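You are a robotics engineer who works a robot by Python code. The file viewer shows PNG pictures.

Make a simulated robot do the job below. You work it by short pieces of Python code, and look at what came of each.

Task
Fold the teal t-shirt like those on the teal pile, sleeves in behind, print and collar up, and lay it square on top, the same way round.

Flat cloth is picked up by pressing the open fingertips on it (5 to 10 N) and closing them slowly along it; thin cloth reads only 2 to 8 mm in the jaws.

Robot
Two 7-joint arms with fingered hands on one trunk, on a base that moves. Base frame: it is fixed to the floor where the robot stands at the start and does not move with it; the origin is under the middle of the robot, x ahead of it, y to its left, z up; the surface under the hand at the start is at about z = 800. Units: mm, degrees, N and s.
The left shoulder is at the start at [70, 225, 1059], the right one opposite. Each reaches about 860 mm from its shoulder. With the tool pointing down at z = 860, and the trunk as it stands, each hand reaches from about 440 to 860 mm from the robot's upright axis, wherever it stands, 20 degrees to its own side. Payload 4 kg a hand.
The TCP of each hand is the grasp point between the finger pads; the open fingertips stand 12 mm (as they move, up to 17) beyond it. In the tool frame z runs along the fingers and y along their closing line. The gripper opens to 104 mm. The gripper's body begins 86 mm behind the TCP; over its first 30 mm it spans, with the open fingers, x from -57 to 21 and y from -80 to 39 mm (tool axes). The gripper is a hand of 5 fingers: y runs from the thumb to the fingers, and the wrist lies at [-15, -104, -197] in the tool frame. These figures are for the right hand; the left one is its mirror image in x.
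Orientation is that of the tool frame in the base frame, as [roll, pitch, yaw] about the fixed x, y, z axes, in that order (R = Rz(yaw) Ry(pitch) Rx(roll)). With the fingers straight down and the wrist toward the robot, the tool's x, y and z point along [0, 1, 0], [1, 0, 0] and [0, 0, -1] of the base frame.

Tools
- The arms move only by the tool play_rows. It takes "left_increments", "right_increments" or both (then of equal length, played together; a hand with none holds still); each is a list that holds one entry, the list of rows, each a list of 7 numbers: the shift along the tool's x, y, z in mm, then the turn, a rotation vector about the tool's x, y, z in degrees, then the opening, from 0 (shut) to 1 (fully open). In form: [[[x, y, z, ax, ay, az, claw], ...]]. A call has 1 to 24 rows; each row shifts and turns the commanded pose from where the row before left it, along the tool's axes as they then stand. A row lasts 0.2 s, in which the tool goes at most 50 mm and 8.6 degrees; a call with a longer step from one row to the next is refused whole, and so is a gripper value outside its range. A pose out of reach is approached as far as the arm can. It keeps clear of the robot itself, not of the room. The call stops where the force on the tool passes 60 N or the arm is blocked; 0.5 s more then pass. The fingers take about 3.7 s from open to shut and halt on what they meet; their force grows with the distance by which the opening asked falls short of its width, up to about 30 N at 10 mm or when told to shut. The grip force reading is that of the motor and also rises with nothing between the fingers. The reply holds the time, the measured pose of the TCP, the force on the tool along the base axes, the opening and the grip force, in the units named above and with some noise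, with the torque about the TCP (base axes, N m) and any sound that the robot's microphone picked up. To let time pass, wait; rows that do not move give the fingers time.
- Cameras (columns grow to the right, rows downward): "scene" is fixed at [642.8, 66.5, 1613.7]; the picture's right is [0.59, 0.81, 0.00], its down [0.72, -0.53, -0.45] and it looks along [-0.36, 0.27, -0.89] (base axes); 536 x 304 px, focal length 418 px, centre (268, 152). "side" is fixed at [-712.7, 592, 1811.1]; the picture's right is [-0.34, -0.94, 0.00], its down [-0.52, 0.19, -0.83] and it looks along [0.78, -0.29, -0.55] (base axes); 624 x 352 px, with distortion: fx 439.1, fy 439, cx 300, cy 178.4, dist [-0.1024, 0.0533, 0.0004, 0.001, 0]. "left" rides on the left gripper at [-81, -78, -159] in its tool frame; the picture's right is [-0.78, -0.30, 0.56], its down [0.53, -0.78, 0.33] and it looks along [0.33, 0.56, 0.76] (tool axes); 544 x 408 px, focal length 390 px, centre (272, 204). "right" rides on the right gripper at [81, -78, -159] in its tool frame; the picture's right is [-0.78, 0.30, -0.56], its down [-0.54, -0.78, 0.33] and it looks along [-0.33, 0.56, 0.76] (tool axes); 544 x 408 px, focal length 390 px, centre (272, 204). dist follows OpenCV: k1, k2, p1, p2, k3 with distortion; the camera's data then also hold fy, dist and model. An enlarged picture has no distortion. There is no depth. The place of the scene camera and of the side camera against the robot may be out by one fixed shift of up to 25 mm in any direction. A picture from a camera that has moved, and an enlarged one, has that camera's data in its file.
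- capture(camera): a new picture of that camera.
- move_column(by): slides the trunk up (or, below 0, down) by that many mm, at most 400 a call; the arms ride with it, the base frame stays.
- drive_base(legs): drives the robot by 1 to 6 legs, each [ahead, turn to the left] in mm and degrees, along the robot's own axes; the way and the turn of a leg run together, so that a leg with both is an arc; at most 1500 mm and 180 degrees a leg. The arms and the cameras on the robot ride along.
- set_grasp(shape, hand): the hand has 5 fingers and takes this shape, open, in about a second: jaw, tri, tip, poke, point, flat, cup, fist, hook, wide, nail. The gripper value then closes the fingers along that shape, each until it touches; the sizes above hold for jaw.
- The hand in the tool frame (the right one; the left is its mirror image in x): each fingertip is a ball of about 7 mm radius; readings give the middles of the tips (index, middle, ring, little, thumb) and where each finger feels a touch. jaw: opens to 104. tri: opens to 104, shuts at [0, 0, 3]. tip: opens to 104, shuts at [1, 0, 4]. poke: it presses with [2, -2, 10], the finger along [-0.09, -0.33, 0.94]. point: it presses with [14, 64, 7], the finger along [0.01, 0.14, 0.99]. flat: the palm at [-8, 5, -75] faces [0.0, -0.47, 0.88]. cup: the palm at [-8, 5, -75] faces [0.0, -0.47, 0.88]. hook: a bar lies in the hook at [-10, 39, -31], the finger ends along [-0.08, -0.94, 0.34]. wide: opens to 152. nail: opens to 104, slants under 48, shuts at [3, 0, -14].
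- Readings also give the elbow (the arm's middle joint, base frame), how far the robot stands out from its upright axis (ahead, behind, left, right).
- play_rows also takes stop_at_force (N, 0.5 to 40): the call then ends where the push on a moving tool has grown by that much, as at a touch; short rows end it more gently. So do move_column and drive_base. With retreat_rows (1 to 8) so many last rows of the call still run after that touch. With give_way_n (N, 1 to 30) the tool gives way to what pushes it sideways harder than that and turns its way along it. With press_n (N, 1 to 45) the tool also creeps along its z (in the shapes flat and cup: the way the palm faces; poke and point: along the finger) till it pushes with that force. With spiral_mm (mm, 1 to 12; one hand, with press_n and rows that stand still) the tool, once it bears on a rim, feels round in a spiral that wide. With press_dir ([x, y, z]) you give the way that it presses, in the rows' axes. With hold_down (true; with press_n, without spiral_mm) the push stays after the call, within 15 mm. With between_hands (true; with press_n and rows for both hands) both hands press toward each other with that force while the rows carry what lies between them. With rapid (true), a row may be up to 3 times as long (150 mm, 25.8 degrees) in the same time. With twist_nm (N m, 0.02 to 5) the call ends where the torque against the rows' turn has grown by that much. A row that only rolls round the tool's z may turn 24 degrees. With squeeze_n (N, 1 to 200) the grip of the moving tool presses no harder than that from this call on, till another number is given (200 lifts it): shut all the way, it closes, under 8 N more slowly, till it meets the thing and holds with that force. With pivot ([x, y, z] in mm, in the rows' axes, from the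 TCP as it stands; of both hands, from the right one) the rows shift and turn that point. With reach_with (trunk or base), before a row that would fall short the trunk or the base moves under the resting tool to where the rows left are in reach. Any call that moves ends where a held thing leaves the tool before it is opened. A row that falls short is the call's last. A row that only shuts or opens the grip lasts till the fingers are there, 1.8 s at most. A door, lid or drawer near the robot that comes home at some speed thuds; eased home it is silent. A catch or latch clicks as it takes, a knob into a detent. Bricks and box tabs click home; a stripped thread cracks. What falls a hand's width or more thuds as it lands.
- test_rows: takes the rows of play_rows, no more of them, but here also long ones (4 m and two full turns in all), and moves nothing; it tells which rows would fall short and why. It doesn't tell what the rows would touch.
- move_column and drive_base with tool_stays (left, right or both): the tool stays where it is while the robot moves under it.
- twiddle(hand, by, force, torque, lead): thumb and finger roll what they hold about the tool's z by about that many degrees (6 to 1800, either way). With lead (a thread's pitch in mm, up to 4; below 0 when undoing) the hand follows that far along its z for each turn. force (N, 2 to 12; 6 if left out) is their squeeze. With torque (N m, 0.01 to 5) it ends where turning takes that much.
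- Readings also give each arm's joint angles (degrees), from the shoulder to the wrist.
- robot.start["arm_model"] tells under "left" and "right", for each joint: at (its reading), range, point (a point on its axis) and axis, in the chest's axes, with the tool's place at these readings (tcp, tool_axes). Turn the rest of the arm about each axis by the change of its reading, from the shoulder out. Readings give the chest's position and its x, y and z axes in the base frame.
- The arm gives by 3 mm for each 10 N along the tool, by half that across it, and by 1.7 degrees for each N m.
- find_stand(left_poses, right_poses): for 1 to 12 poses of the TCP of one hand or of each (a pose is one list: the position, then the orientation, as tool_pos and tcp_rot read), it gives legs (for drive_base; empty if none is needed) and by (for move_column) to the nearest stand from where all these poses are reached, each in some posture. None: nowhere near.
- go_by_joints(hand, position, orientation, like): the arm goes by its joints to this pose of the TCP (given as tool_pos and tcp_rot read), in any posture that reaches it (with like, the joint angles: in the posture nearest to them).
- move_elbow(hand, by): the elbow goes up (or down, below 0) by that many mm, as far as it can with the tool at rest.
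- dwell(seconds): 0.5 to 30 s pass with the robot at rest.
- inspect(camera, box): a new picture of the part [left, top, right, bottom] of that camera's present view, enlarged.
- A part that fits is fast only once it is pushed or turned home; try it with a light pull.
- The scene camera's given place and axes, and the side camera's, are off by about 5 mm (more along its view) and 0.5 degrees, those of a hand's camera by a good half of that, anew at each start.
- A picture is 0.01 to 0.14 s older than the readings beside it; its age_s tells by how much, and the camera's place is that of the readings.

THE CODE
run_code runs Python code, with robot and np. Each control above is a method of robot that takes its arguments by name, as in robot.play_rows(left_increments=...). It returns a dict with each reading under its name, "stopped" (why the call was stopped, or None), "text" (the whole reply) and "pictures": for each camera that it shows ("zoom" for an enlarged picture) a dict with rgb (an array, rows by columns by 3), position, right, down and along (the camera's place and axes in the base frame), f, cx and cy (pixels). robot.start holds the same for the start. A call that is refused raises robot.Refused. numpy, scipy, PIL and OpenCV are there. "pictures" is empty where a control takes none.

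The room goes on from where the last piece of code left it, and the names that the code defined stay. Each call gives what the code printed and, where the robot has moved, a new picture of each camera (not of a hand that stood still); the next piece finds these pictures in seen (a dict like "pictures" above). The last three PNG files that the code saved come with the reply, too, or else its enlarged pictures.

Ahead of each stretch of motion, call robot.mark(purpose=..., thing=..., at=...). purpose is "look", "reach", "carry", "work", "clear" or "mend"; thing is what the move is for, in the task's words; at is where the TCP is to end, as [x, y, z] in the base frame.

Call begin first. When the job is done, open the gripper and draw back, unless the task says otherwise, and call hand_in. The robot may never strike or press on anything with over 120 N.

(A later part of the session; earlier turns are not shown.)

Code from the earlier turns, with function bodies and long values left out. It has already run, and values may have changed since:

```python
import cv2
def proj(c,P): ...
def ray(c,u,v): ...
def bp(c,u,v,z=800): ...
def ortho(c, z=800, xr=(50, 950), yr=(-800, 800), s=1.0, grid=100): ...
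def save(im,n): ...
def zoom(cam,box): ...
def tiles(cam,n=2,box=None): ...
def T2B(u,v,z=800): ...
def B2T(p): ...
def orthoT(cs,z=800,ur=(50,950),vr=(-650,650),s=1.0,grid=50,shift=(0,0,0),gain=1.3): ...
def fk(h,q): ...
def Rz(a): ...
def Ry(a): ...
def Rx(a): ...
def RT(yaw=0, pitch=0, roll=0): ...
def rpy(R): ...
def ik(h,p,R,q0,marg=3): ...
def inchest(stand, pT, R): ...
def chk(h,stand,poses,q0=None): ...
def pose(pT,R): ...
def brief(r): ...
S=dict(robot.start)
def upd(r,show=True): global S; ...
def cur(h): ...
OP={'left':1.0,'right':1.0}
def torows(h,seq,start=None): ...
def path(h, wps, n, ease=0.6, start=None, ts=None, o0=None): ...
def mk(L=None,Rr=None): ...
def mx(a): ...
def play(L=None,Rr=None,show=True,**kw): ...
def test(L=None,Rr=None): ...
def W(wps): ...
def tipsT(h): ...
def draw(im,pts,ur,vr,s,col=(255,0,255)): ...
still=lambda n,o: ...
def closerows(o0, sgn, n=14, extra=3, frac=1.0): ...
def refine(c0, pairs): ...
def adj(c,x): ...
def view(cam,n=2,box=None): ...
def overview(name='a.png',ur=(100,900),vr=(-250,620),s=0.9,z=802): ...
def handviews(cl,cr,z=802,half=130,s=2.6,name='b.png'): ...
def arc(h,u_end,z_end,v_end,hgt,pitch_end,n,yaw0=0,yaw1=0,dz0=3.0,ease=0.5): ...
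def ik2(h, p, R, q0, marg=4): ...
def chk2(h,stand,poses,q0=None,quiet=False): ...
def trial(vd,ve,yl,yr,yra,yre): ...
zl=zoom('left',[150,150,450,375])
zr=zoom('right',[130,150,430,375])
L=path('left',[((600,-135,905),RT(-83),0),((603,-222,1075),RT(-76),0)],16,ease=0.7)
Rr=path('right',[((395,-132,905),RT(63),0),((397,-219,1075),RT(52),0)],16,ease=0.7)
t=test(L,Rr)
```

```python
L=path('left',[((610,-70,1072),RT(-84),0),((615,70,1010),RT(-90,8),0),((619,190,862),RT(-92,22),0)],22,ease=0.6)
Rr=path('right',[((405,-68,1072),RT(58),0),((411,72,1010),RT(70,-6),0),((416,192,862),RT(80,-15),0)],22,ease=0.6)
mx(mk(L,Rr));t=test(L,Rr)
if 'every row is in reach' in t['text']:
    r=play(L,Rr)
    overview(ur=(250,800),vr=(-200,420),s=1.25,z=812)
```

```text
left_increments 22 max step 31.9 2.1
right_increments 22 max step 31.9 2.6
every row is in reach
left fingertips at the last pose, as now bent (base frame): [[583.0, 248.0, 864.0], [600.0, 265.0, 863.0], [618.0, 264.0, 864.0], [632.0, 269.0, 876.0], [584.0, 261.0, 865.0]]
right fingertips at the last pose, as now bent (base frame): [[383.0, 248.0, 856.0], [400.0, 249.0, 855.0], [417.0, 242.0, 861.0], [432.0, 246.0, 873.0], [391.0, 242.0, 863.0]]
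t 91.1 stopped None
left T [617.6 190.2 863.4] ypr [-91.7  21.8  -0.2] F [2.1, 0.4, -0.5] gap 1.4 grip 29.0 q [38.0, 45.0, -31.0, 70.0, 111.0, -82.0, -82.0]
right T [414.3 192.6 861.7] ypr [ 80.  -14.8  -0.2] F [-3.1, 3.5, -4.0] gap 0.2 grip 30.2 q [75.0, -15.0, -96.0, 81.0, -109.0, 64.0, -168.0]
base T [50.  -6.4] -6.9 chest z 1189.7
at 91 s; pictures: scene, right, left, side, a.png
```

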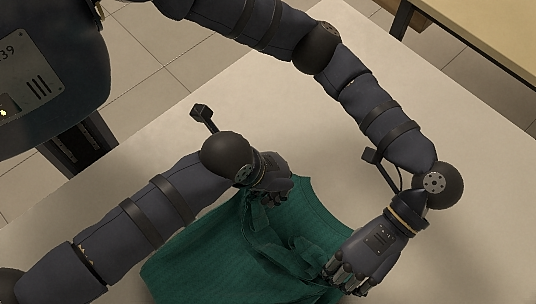

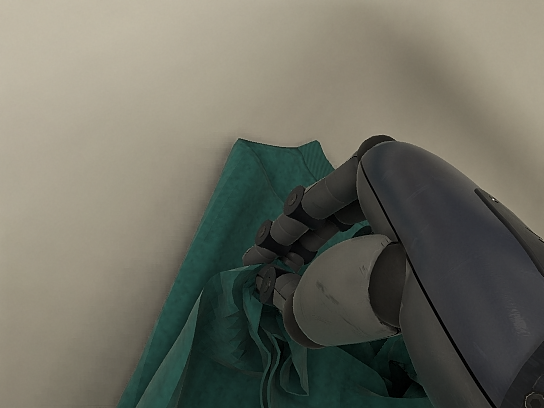

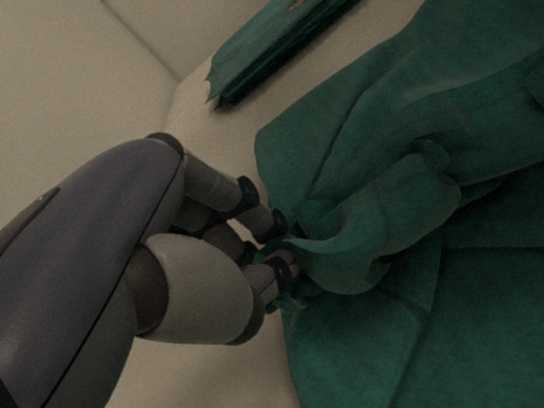

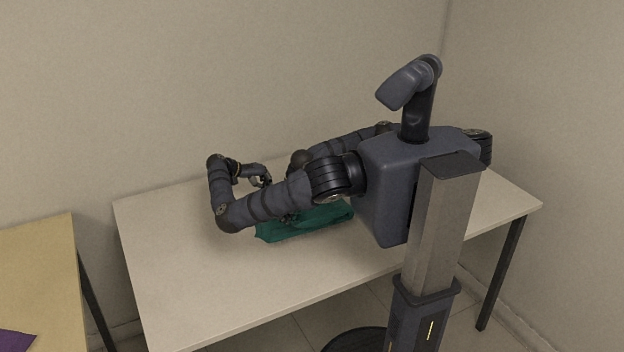

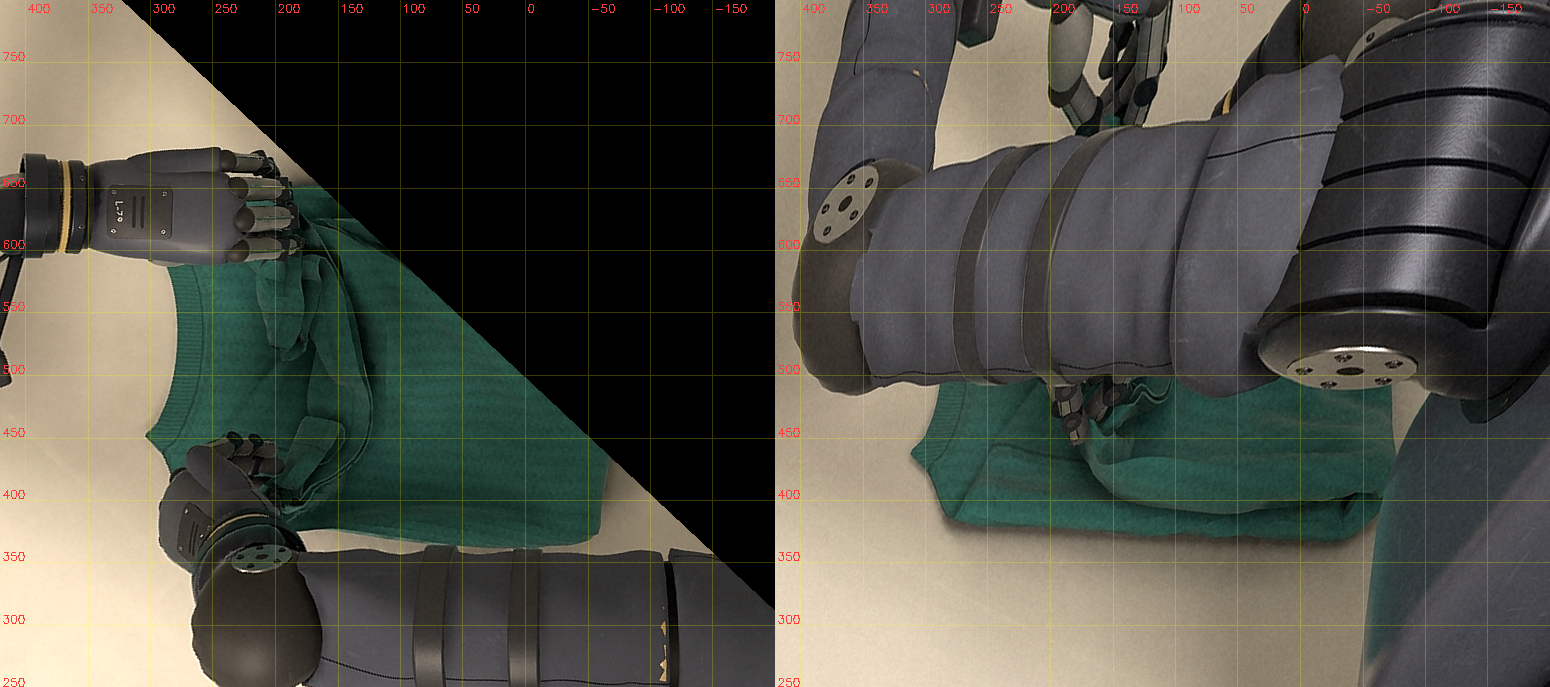

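```python
a=zoom('scene',[200,160,420,304]);zl=zoom('left',[230,60,544,380]);zr=zoom('right',[130,200,440,408])
save(np.clip(cv2.resize(a['rgb'],None,fx=2,fy=2,interpolation=cv2.INTER_CUBIC)*1.7,0,255).astype('u1'),'a.png')
save(np.clip(np.hstack([cv2.resize(zl['rgb'],(760,570)),cv2.resize(zr['rgb'],(760,570))])*2.2,0,255).astype('u1'),'b.png')
print(tipsT('left'),tipsT('right'))
```

```text
[[608.98910771 174.5944505  864.8020222 ]
 [628.92012311 191.26488045 864.06622971]
 [644.87410421 186.5275977  862.58008068]
 [659.80382197 188.93778159 875.91704215]
 [611.57394634 186.66365777 866.07593155]] [[409.13447491 199.76508007 855.50818039]
 [425.32803914 198.30170532 854.38256422]
 [442.58664172 189.70491038 860.24479534]
 [457.33908304 191.31226921 872.75566552]
 [417.93798238 191.59586377 862.13103183]]
at 91 s; pictures: a.png, b.png
```

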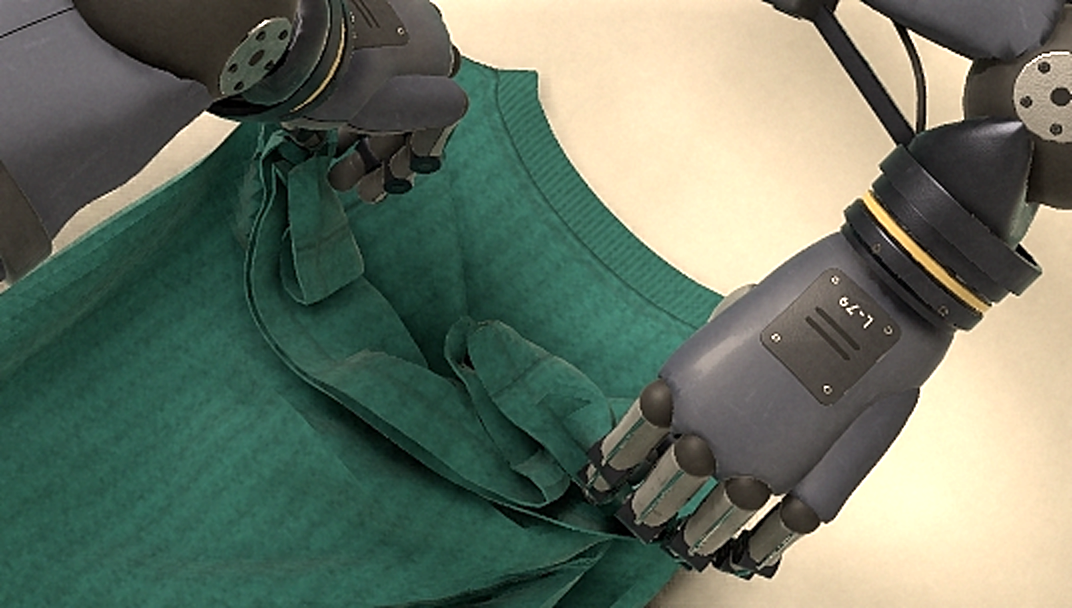

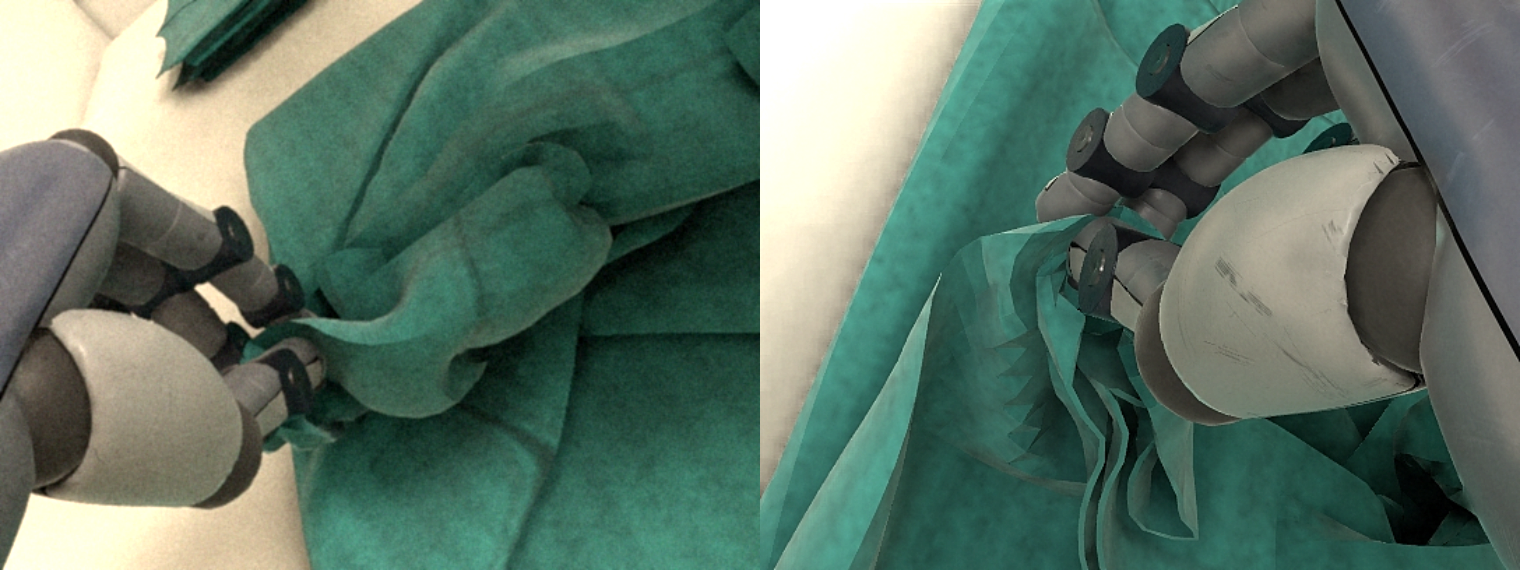

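```python
L1=path('left',[((622,222,840),RT(-92,18),0)],5)
R1=path('right',[((413,224,838),RT(80,-12),0)],5)
sl=(L1[-1][0],L1[-1][1]);sr=(R1[-1][0],R1[-1][1])
L2=path('left',[((622,212,833),RT(-90,-4),.36),((624,240,831),RT(-90,-8),.4),((630,305,831),RT(-90,-8),.4),((630,315,880),RT(-90,0),.4)],19,ease=0.1,ts=[0,.36,.5,.82,1],start=sl,o0=0)
R2=path('right',[((413,214,832),RT(78,6),.36),((411,240,830),RT(78,10),.4),((405,300,830),RT(78,12),.4),((405,298,880),RT(75,10),.4)],19,ease=0.1,ts=[0,.36,.5,.82,1],start=sr,o0=0)
mx(mk(L1+L2,R1+R2));t=test(L1+L2,R1+R2)
```

```text
left_increments 24 max step 18.2 3.3
right_increments 24 max step 18.6 2.7
every row is in reach
left fingertips at the last pose, as now bent (base frame): [[581.0, 374.0, 875.0], [598.0, 392.0, 881.0], [615.0, 390.0, 879.0], [629.0, 391.0, 892.0], [582.0, 385.0, 881.0]]
right fingertips at the last pose, as now bent (base frame): [[361.0, 353.0, 877.0], [378.0, 353.0, 877.0], [394.0, 343.0, 879.0], [409.0, 340.0, 892.0], [369.0, 345.0, 881.0]]
at 91 s; pictures: scene, side
```

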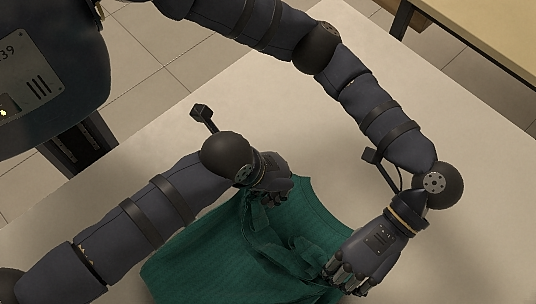

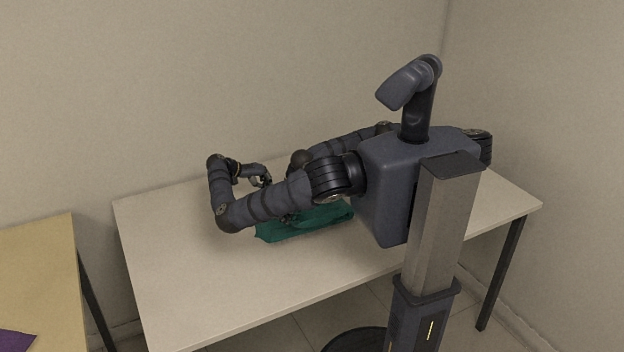

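```python
r=play(L1+L2[:7],R1+R2[:7])
def closeups(name='b.png',g=2.0):
    zl=zoom('left',[180,90,544,380]);zr=zoom('right',[110,150,450,408])
    save(np.clip(np.hstack([cv2.resize(zl['rgb'],(760,570)),cv2.resize(zr['rgb'],(760,570))])*g,0,255).astype('u1'),name)
def scenezoom(box,name='c.png',g=1.7):
    a=zoom('scene',box);save(np.clip(cv2.resize(a['rgb'],None,fx=2,fy=2,interpolation=cv2.INTER_CUBIC)*g,0,255).astype('u1'),name)
overview(ur=(250,800),vr=(-200,420),s=1.25,z=820);closeups();scenezoom([200,160,420,304])
print(np.round(tipsT('left')),np.round(tipsT('right')))
```

```text
t 94.0 stopped None
left T [622.5 211.9 833.3] ypr [-90.1  -3.9   0.2] F [1.4, -0.5, 0.7] gap 36.4 grip 0.0 q [44.0, 46.0, -42.0, 78.0, 89.0, -80.0, -68.0]
right T [413.  213.7 832.3] ypr [78.1  5.9  0.3] F [-1.3, 4.7, -5.7] gap 37.1 grip 0.1 q [62.0, -6.0, -95.0, 90.0, -128.0, 46.0, -164.0]
base T [50.  -6.4] -6.9 chest z 1189.7
[[617. 187. 828.]
 [633. 186. 828.]
 [651. 186. 832.]
 [665. 183. 844.]
 [622. 238. 833.]] [[413. 241. 832.]
 [429. 237. 831.]
 [446. 234. 835.]
 [461. 231. 847.]
 [408. 188. 827.]]
at 95 s; pictures: scene, right, left, side, a.png, b.png, c.png
```

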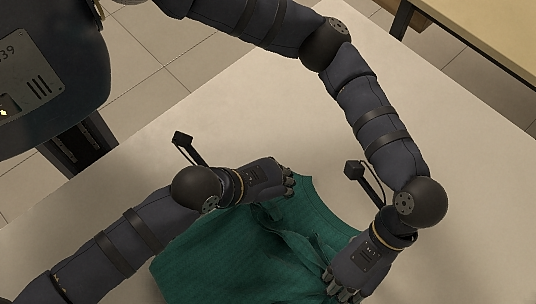

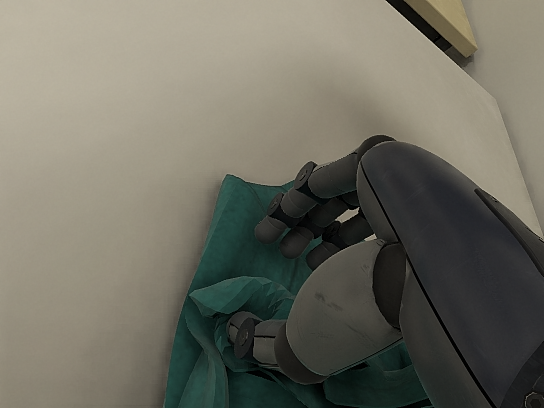

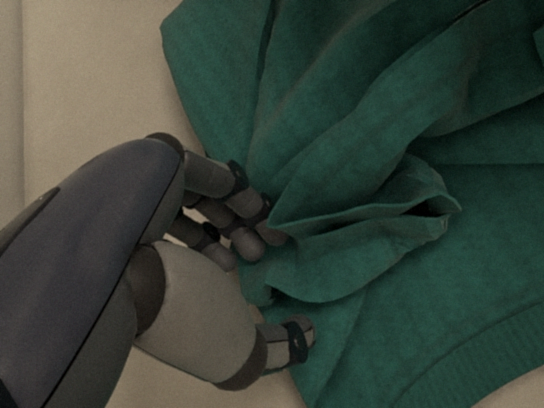

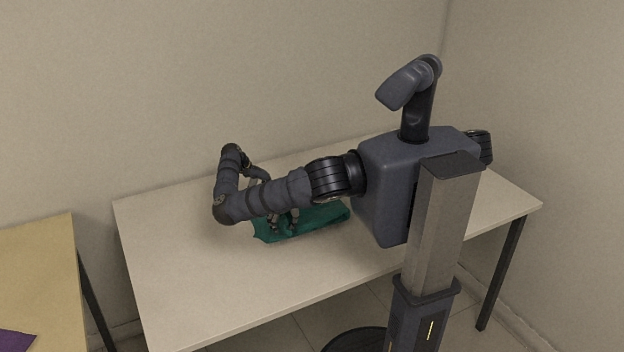

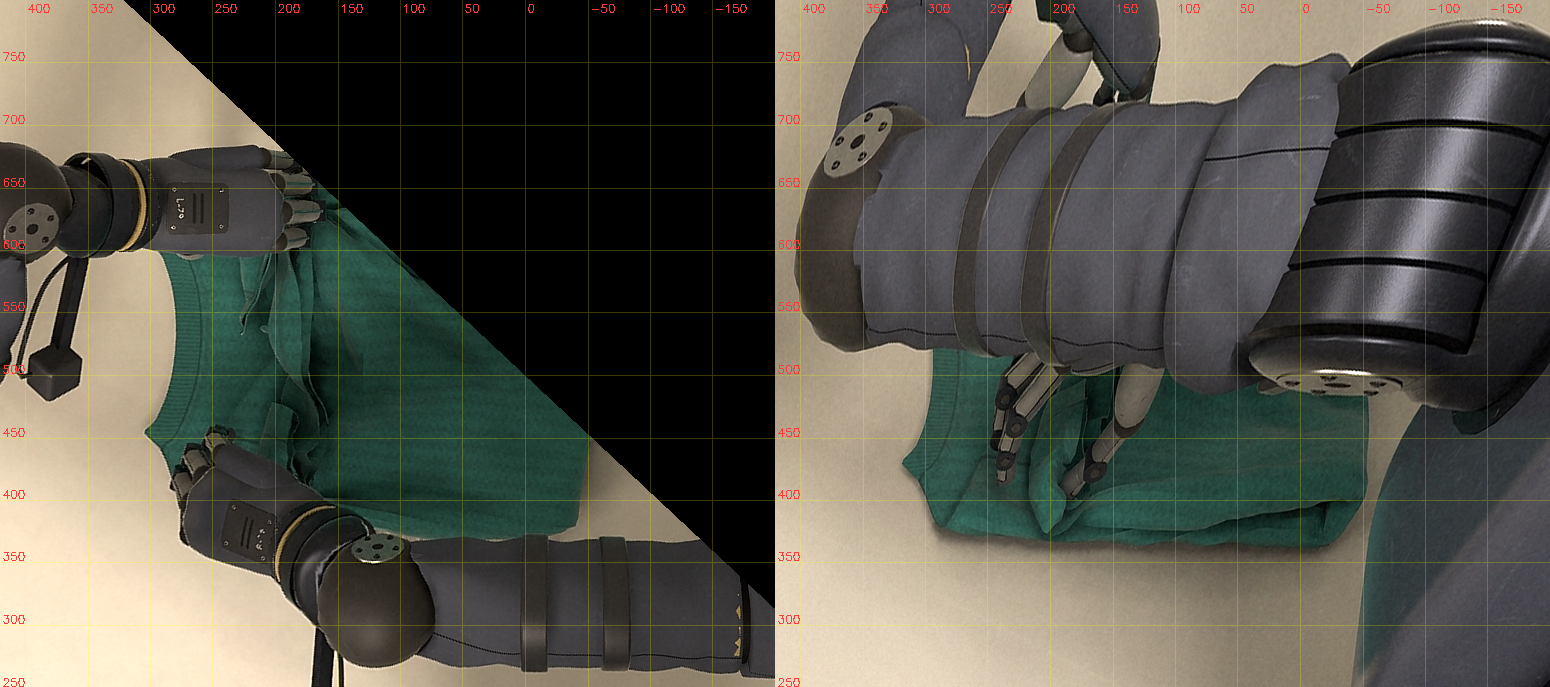

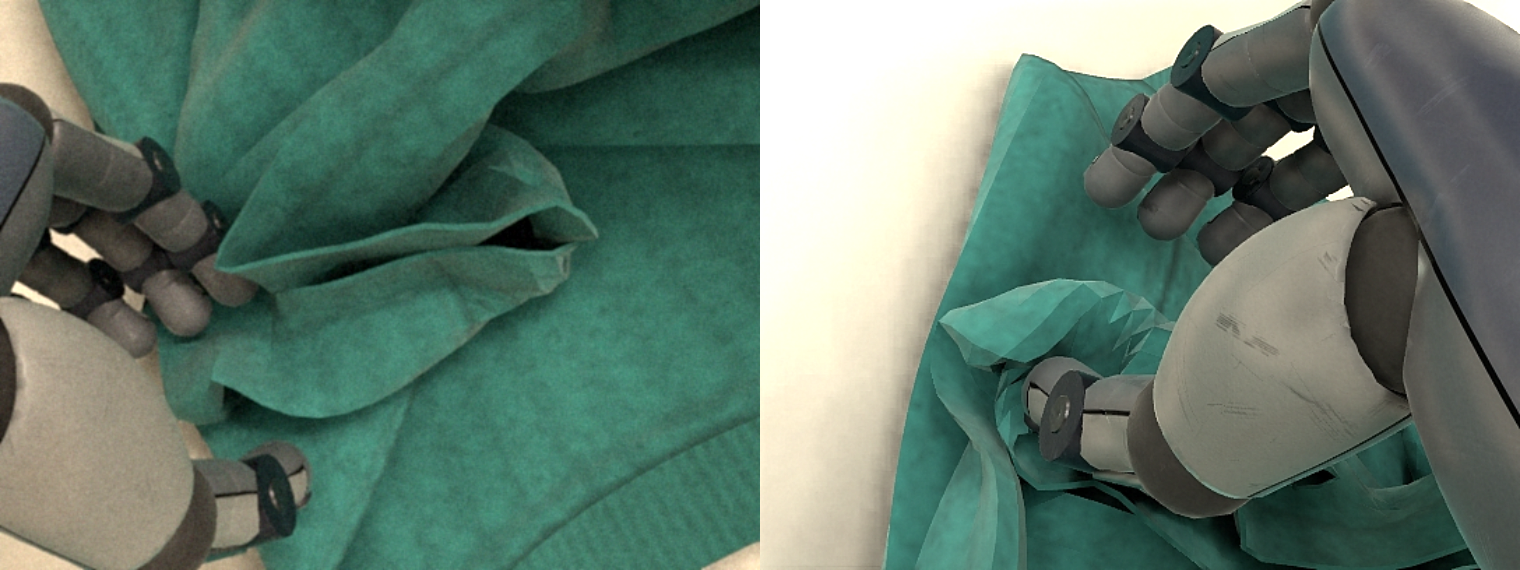

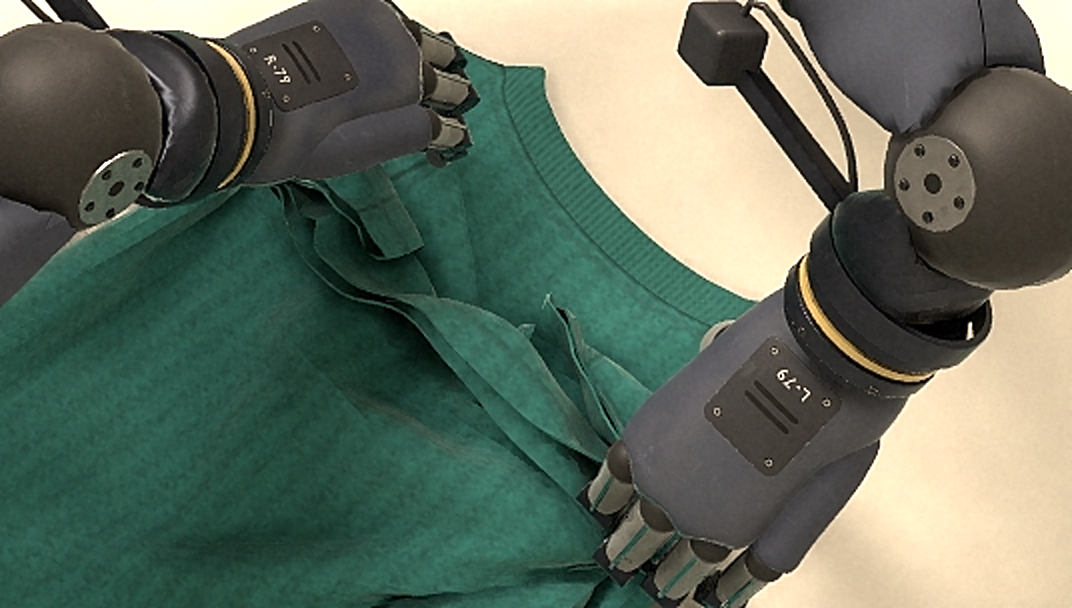

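```python
L=path('left',[((610,240,832),RT(-90,-8),.4),((614,305,831),RT(-90,-8),.4),((616,315,885),RT(-90,0),.4)],14,ease=0.2,ts=[0,.25,.72,1])
Rr=path('right',[((414,240,831),RT(78,10),.4),((410,300,830),RT(78,12),.4),((408,298,885),RT(75,10),.4)],14,ease=0.2,ts=[0,.25,.72,1])
mx(mk(L,Rr));t=test(L,Rr)
if 'every row is in reach' in t['text']:
    r=play(L,Rr)
    overview(ur=(250,800),vr=(-200,420),s=1.25,z=820);closeups();scenezoom([200,160,420,304])
```

```text
left_increments 14 max step 16.7 2.1
right_increments 14 max step 16.9 1.1
every row is in reach
left fingertips at the last pose, as now bent (base frame): [[570.0, 362.0, 881.0], [587.0, 364.0, 881.0], [604.0, 366.0, 885.0], [619.0, 365.0, 897.0], [570.0, 414.0, 882.0]]
right fingertips at the last pose, as now bent (base frame): [[367.0, 373.0, 885.0], [384.0, 370.0, 886.0], [401.0, 368.0, 890.0], [414.0, 365.0, 902.0], [366.0, 320.0, 877.0]]
t 98.0 stopped None
left T [616.  315.9 885.4] ypr [-90.1   0.2  -0.1] F [0.3, -0.3, -0.2] gap 41.2 grip 0.0 q [45.0, 56.0, -36.0, 72.0, 100.0, -88.0, -79.0]
right T [408.8 298.6 884.8] ypr [74.9 10.1 -0.3] F [-2.2, 2.4, -6.3] gap 42.5 grip 0.1 q [63.0, -18.0, -91.0, 81.0, -133.0, 49.0, -157.0]
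base T [50.  -6.4] -6.9 chest z 1189.8
at 98 s; pictures: scene, right, left, side, a.png, b.png, c.png
```

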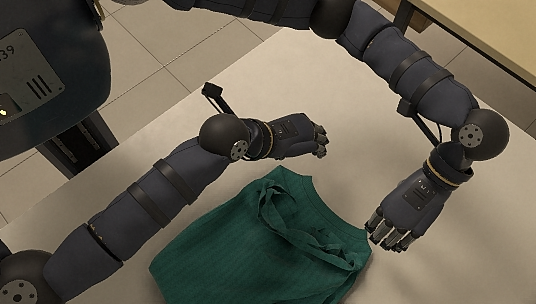

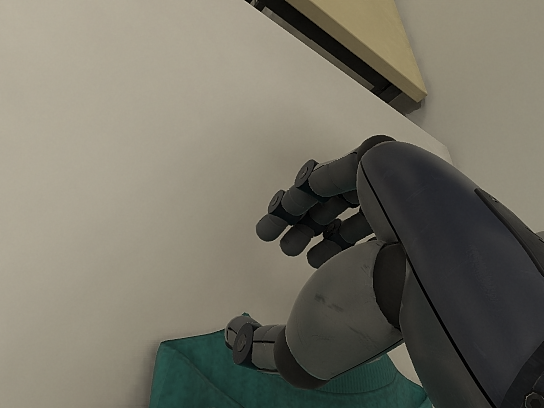

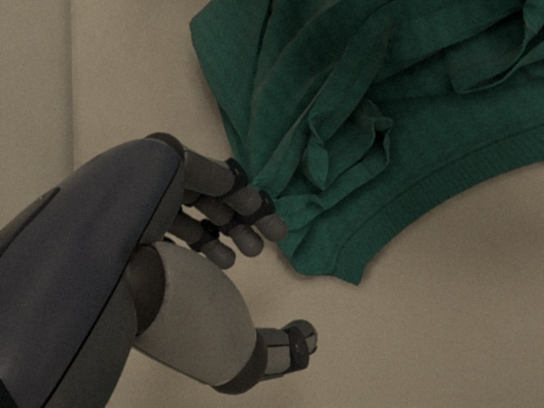

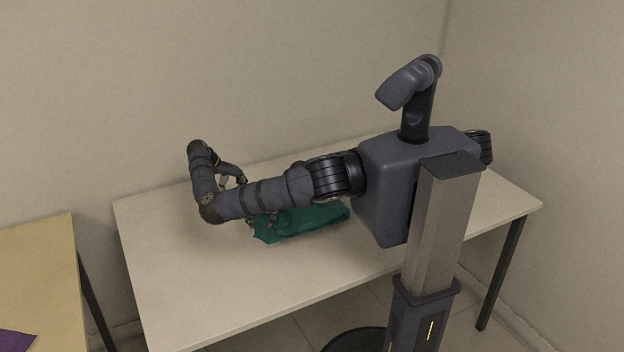

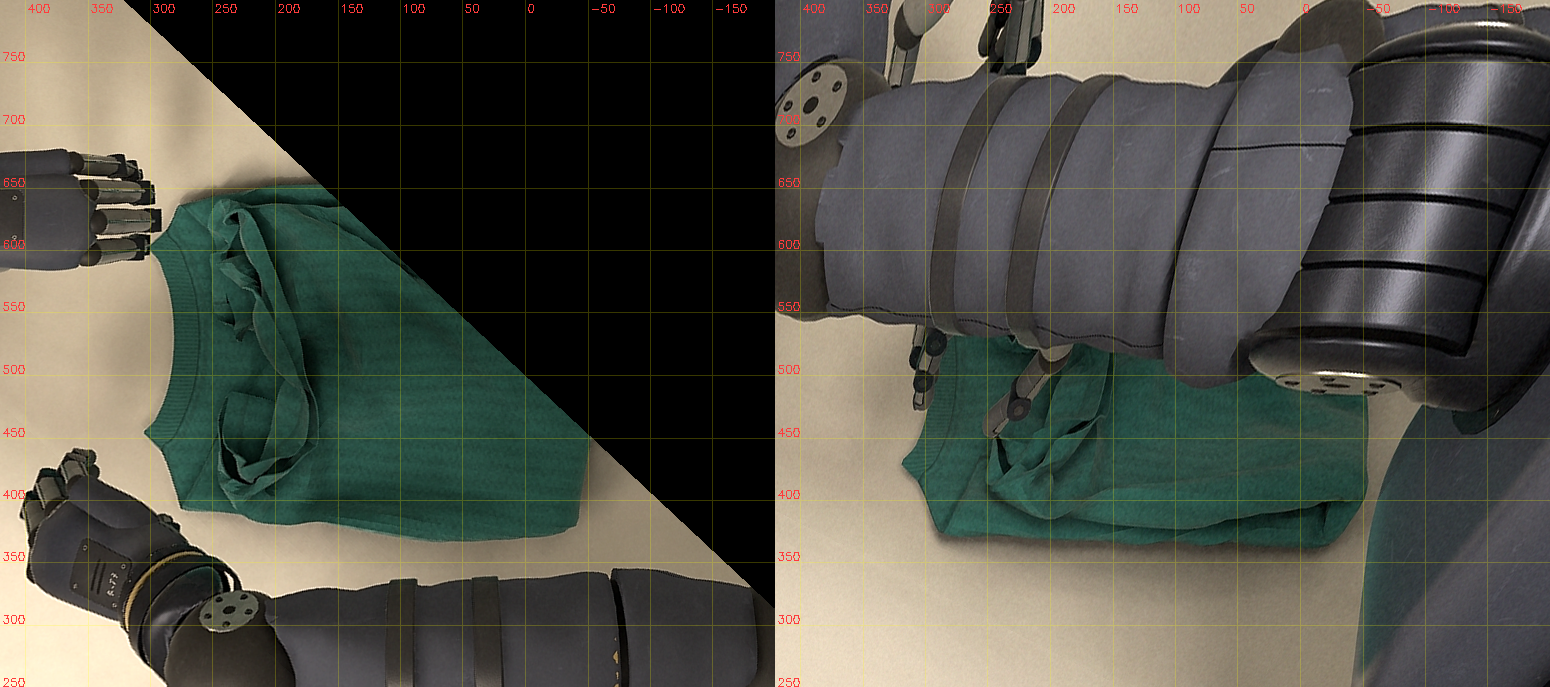

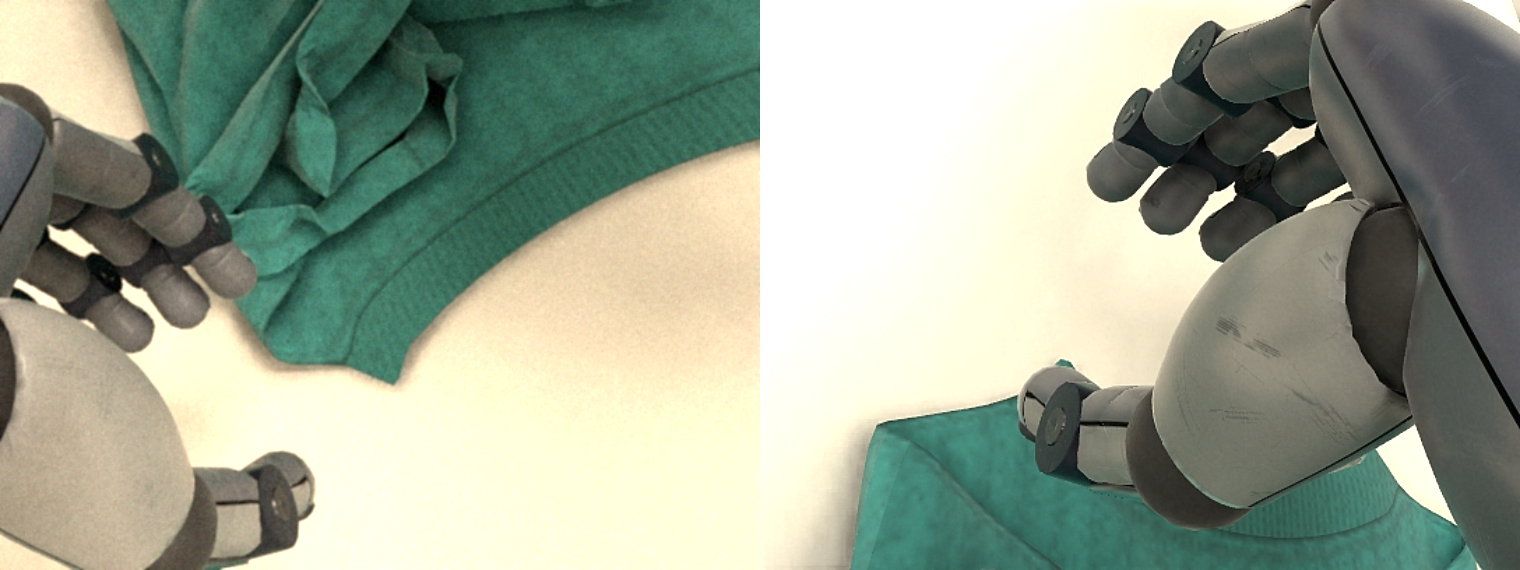

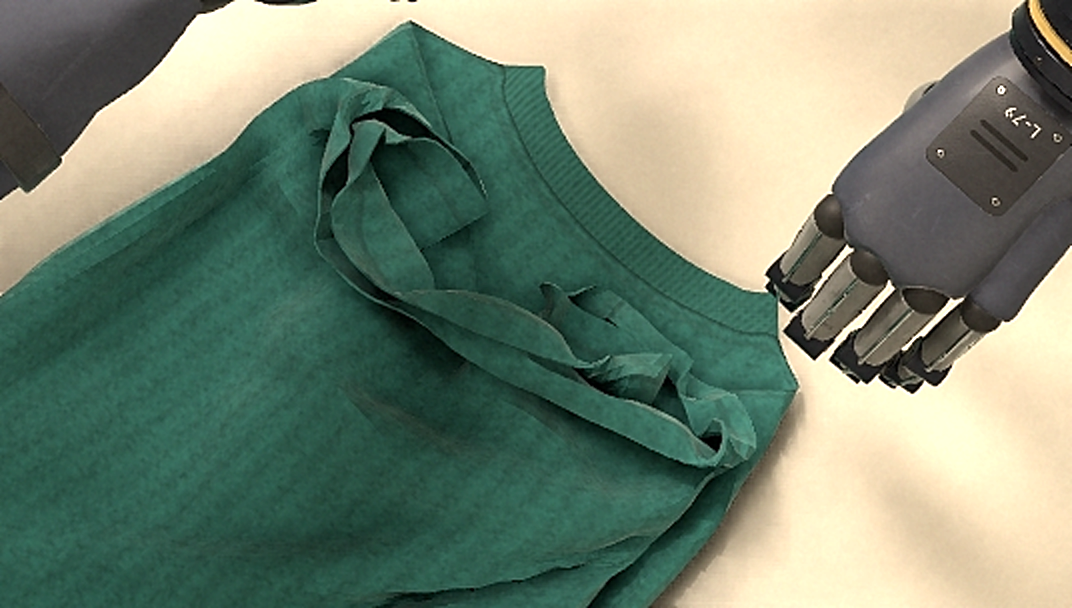

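```python
def sweep(ca,cb,ur,vr,zs,s=1.0,win=15):
    best=None
    def g(cs,z):
        im=orthoT(cs,z=z,ur=ur,vr=vr,s=s,grid=0,gain=1.0).astype('f4');m=im.sum(2)>0
        a=np.log(im[...,1]+8);return cv2.GaussianBlur(a,(0,0),0.9)-cv2.GaussianBlur(a,(0,0),6),m
    sc=[]
    for z in zs:
        a,ma=g(ca,z);b,mb=g(cb,z);f=lambda x:cv2.GaussianBlur(x,(0,0),win/2.5)
        n=f(a*b)/np.sqrt(f(a*a)*f(b*b)+1e-9);n[~(ma&mb)]=-1;sc.append(n)
    sc=np.array(sc);return np.array(zs)[sc.argmax(0)],sc.max(0)
def showH(H,C,ur,vr,s=1.0,step=20,th=0.45):
    vs=list(range(vr[1]-10,vr[0],-step));print('u\\v ',' '.join('%4d'%v for v in vs))
    for u in range(ur[1]-10,ur[0],-step):
        print('%4d'%u,' '.join(('%4d'%H[int((ur[1]-u)*s),int((vr[1]-v)*s)] if C[int((ur[1]-u)*s),int((vr[1]-v)*s)]>th else '   .') for v in vs))
ca=view('scene',2,(140,150,400,304));cb=tiles('left',2,(170,0,544,300))
ur,vr=(370,670),(40,320)
H,C=sweep(ca,cb,ur,vr,list(range(800,884,2)));showH(H,C,ur,vr)
save(np.hstack([orthoT(ca,z=845,ur=ur,vr=vr,s=2.4,grid=20,gain=1.8),orthoT(cb,z=845,ur=ur,vr=vr,s=2.4,grid=20,gain=2.2)]),'a.png')
```

```text
u\v   310  290  270  250  230  210  190  170  150  130  110   90   70   50
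 660    .    .  806  800    .    .    .    .    .    .    .    .    .    .
 640    .  802  814  858    .  808  844    .    .    .    .    .    .    .
 620    .    .  812    .    .  808    .    .  830  816    .    .    .    .
 600    .    .  806  812  830    .  840  838  876    .  822    .    .    .
 580  800  800    .  830  836  838  840  840  848    .  832  828    .    .
 560  800  800  858  818  818    .  840  842  838    .  836  832  832    .
 540  800  800  800  818  846  836  818  802  832    .    .    .    .    .
 520  800  800  800    .    .    .    .  848  800    .    .    .    .    .
 500  852  800  800  800  804  804    .    .    .    .    .    .    .    .
 480    .    .    .  808  816  816  816    .    .    .    .    .    .    .
 460    .    .    .  818  816  816    .    .    .    .    .    .    .    .
 440    .    .    .    .    .  816  812    .    .    .    .    .    .    .
 420    .    .    .    .    .    .    .    .    .    .    .    .    .    .
 400    .    .    .    .    .    .    .    .    .    .    .    .    .    .
 380    .    .    .    .    .    .    .    .    .    .    .    .    .    .
at 98 s; pictures: a.png
```

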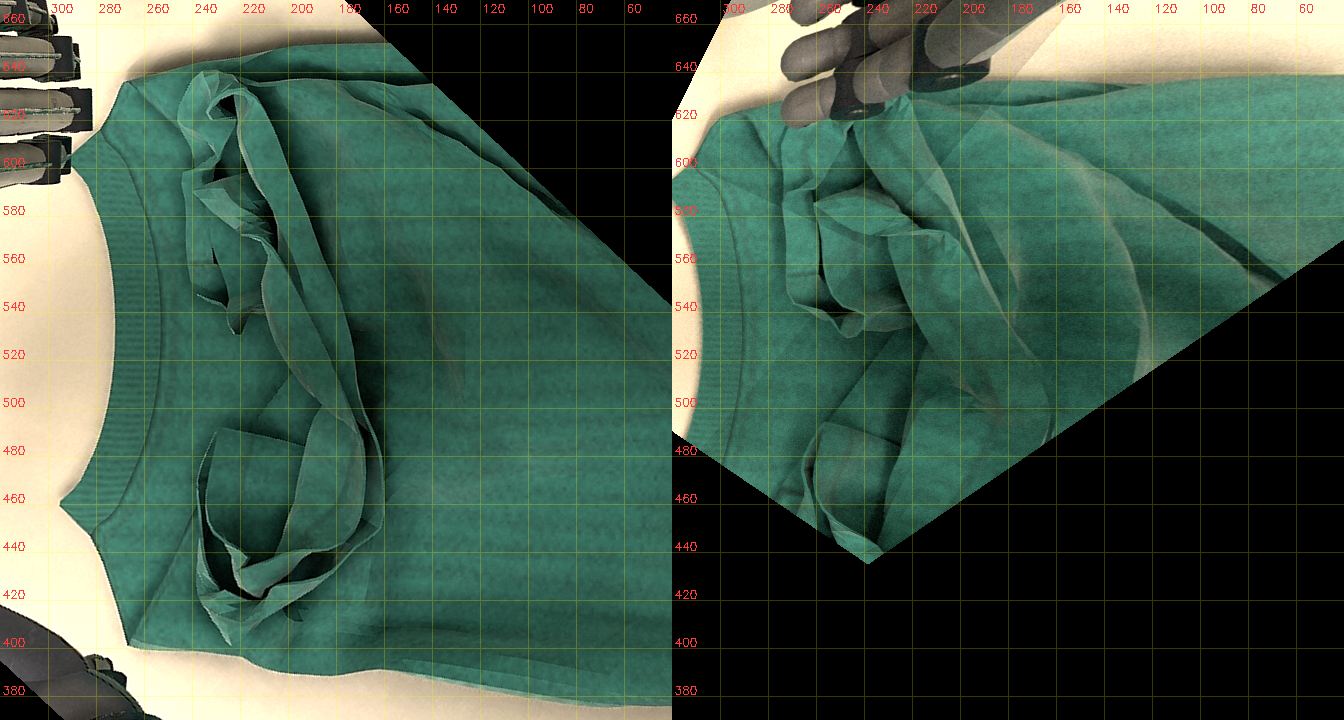

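```python
robot.mark(purpose='work',thing='smooth the hem of the teal t-shirt flat',at=T2B(495,322,840).tolist())
L=path('left',[((590,290,895),RT(-90,-5),.45),((505,185,890),RT(-90,-22),.55),((492,168,858),RT(-90,-25),.55)],16,ease=0.6,ts=[0,.3,.8,1])
Rr=path('right',[((400,120,915),RT(50,5),.45),((410,-50,915),RT(0,0),.55)],16,ease=0.5)
mx(mk(L,Rr));t=test(L,Rr)
if 'every row is in reach' in t['text']:
    r=play(L,Rr)
    print(np.round(tipsT('left')))
    closeups();scenezoom([200,160,420,304])
```

```text
left_increments 16 max step 27.3 2.8
right_increments 16 max step 31.1 6.7
every row is in reach
left fingertips at the last pose, as now bent (base frame): [[465.0, 203.0, 842.0], [482.0, 204.0, 841.0], [499.0, 205.0, 844.0], [515.0, 198.0, 855.0], [466.0, 253.0, 867.0]]
right fingertips at the last pose, as now bent (base frame): [[441.0, 10.0, 912.0], [443.0, -7.0, 912.0], [445.0, -24.0, 916.0], [450.0, -39.0, 928.0], [385.0, -3.0, 913.0]]
t 101.6 stopped None
left T [491.8 167.6 857. ] ypr [-89.8 -25.   -0.1] F [2.1, 0.0, 0.0] gap 56.2 grip 0.1 q [43.0, 50.0, -52.0, 115.0, 70.0, -90.0, -30.0]
right T [411.2 -50.3 915.2] ypr [ 0.3 -0.1 -0.2] F [0.3, -0.5, -1.2] gap 56.2 grip 0.1 q [75.0, 20.0, -95.0, 134.0, -143.0, 103.0, -77.0]
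base T [50.  -6.4] -6.9 chest z 1188.7
[[487. 138. 837.]
 [503. 138. 839.]
 [520. 135. 841.]
 [535. 128. 852.]
 [491. 202. 870.]]
at 102 s; pictures: scene, right, left, side, b.png, c.png
```

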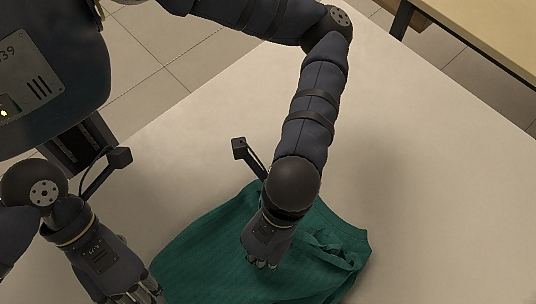

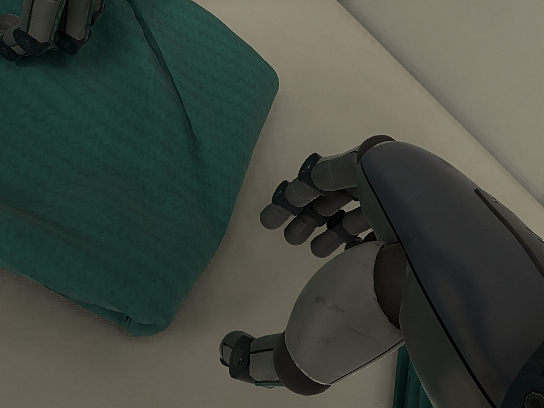

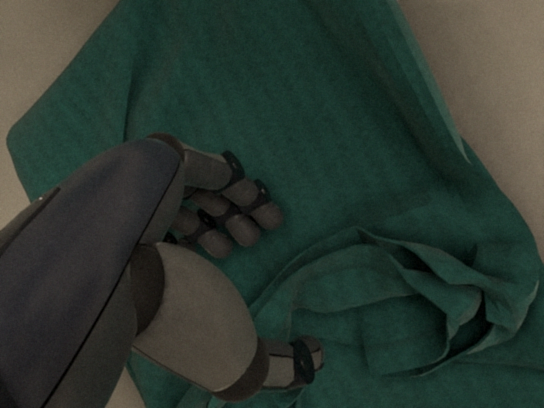

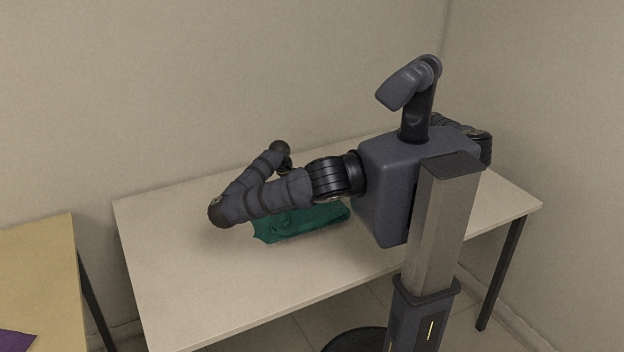

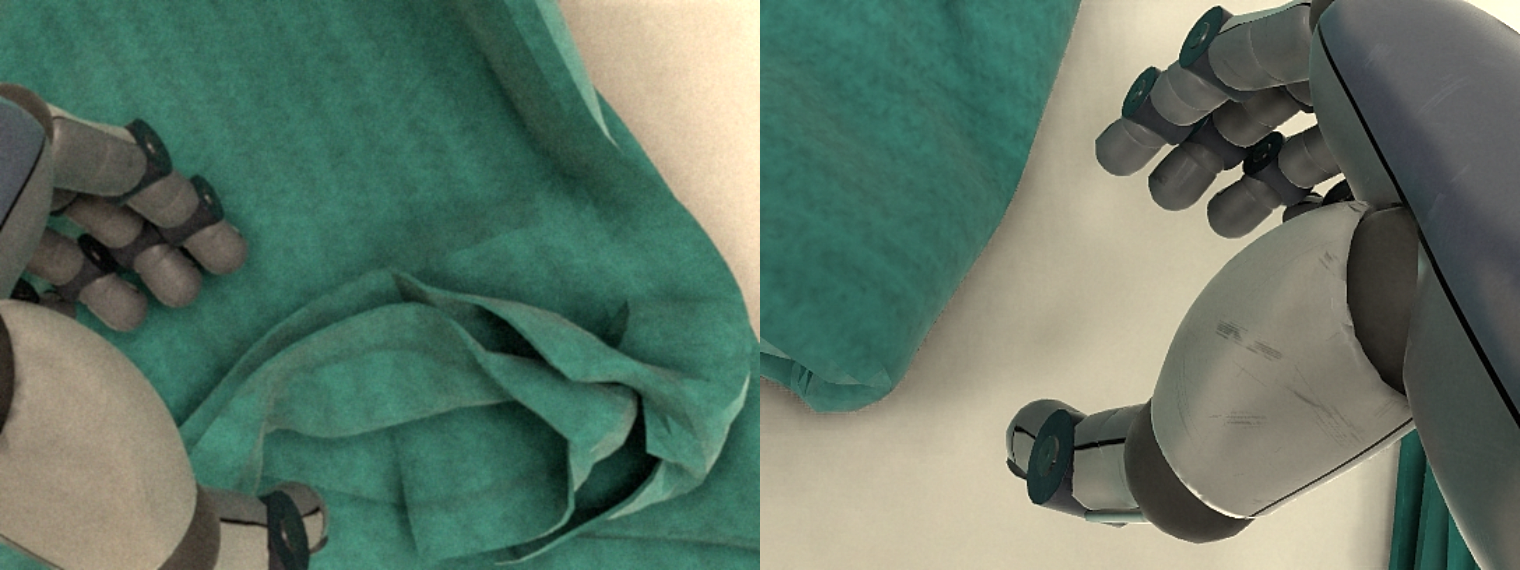

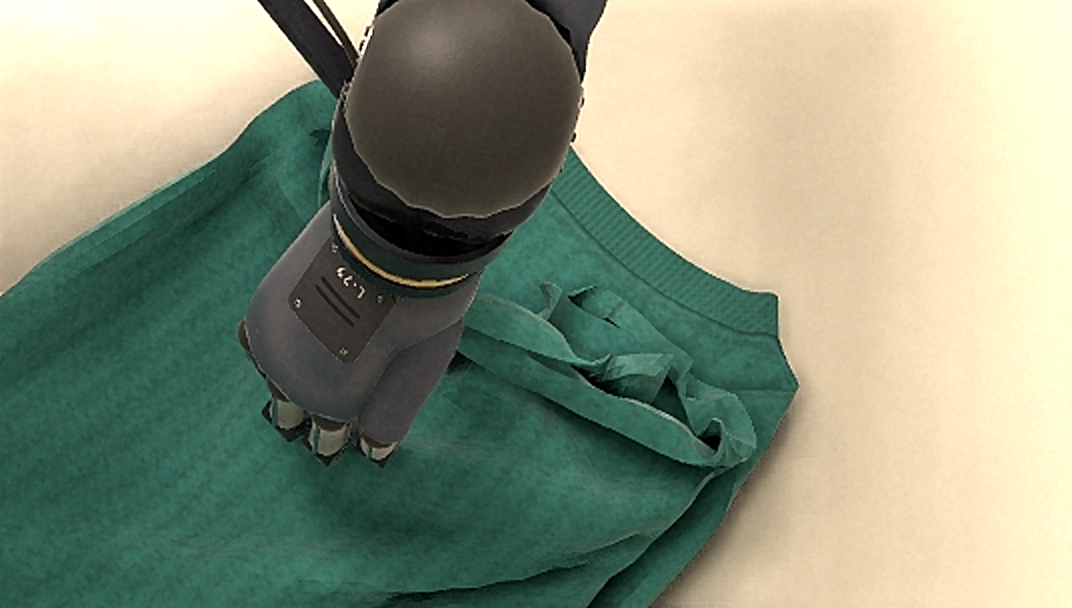

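```python
L=path('left',[((488,205,845),RT(-90,-25),.55),((486,260,840),RT(-90,-25),.55),((486,322,838),RT(-90,-25),.55),((500,335,900),RT(-90,-15),.55)],18,ease=0.3,ts=[0,.2,.47,.77,1])
mx(mk(L));t=test(L)
if 'every row is in reach' in t['text']:
    r=play(L)
    overview(ur=(250,800),vr=(-200,420),s=1.25,z=820);scenezoom([200,160,420,304])
```

```text
left_increments 18 max step 17.4 2.3
every row is in reach
left fingertips at the last pose, as now bent (base frame): [[454.0, 359.0, 887.0], [471.0, 362.0, 888.0], [488.0, 362.0, 891.0], [504.0, 359.0, 902.0], [452.0, 428.0, 907.0]]
t 105.6 stopped None
left T [500.5 334.7 900.6] ypr [-90.1 -15.1   0.2] F [1.0, -0.5, -0.6] gap 56.2 grip 0.1 q [34.0, 79.0, -39.0, 107.0, 99.0, -77.0, -63.0]
right T [410.7 -49.6 915.9] ypr [ 0.3 -0.1 -0.2] F [-1.2, -1.7, -2.0] gap 56.2 grip 0.0 q [75.0, 20.0, -95.0, 134.0, -143.0, 103.0, -77.0]
base T [50.  -6.4] -6.9 chest z 1188.8
at 106 s; pictures: scene, left, side, a.png, c.png
```

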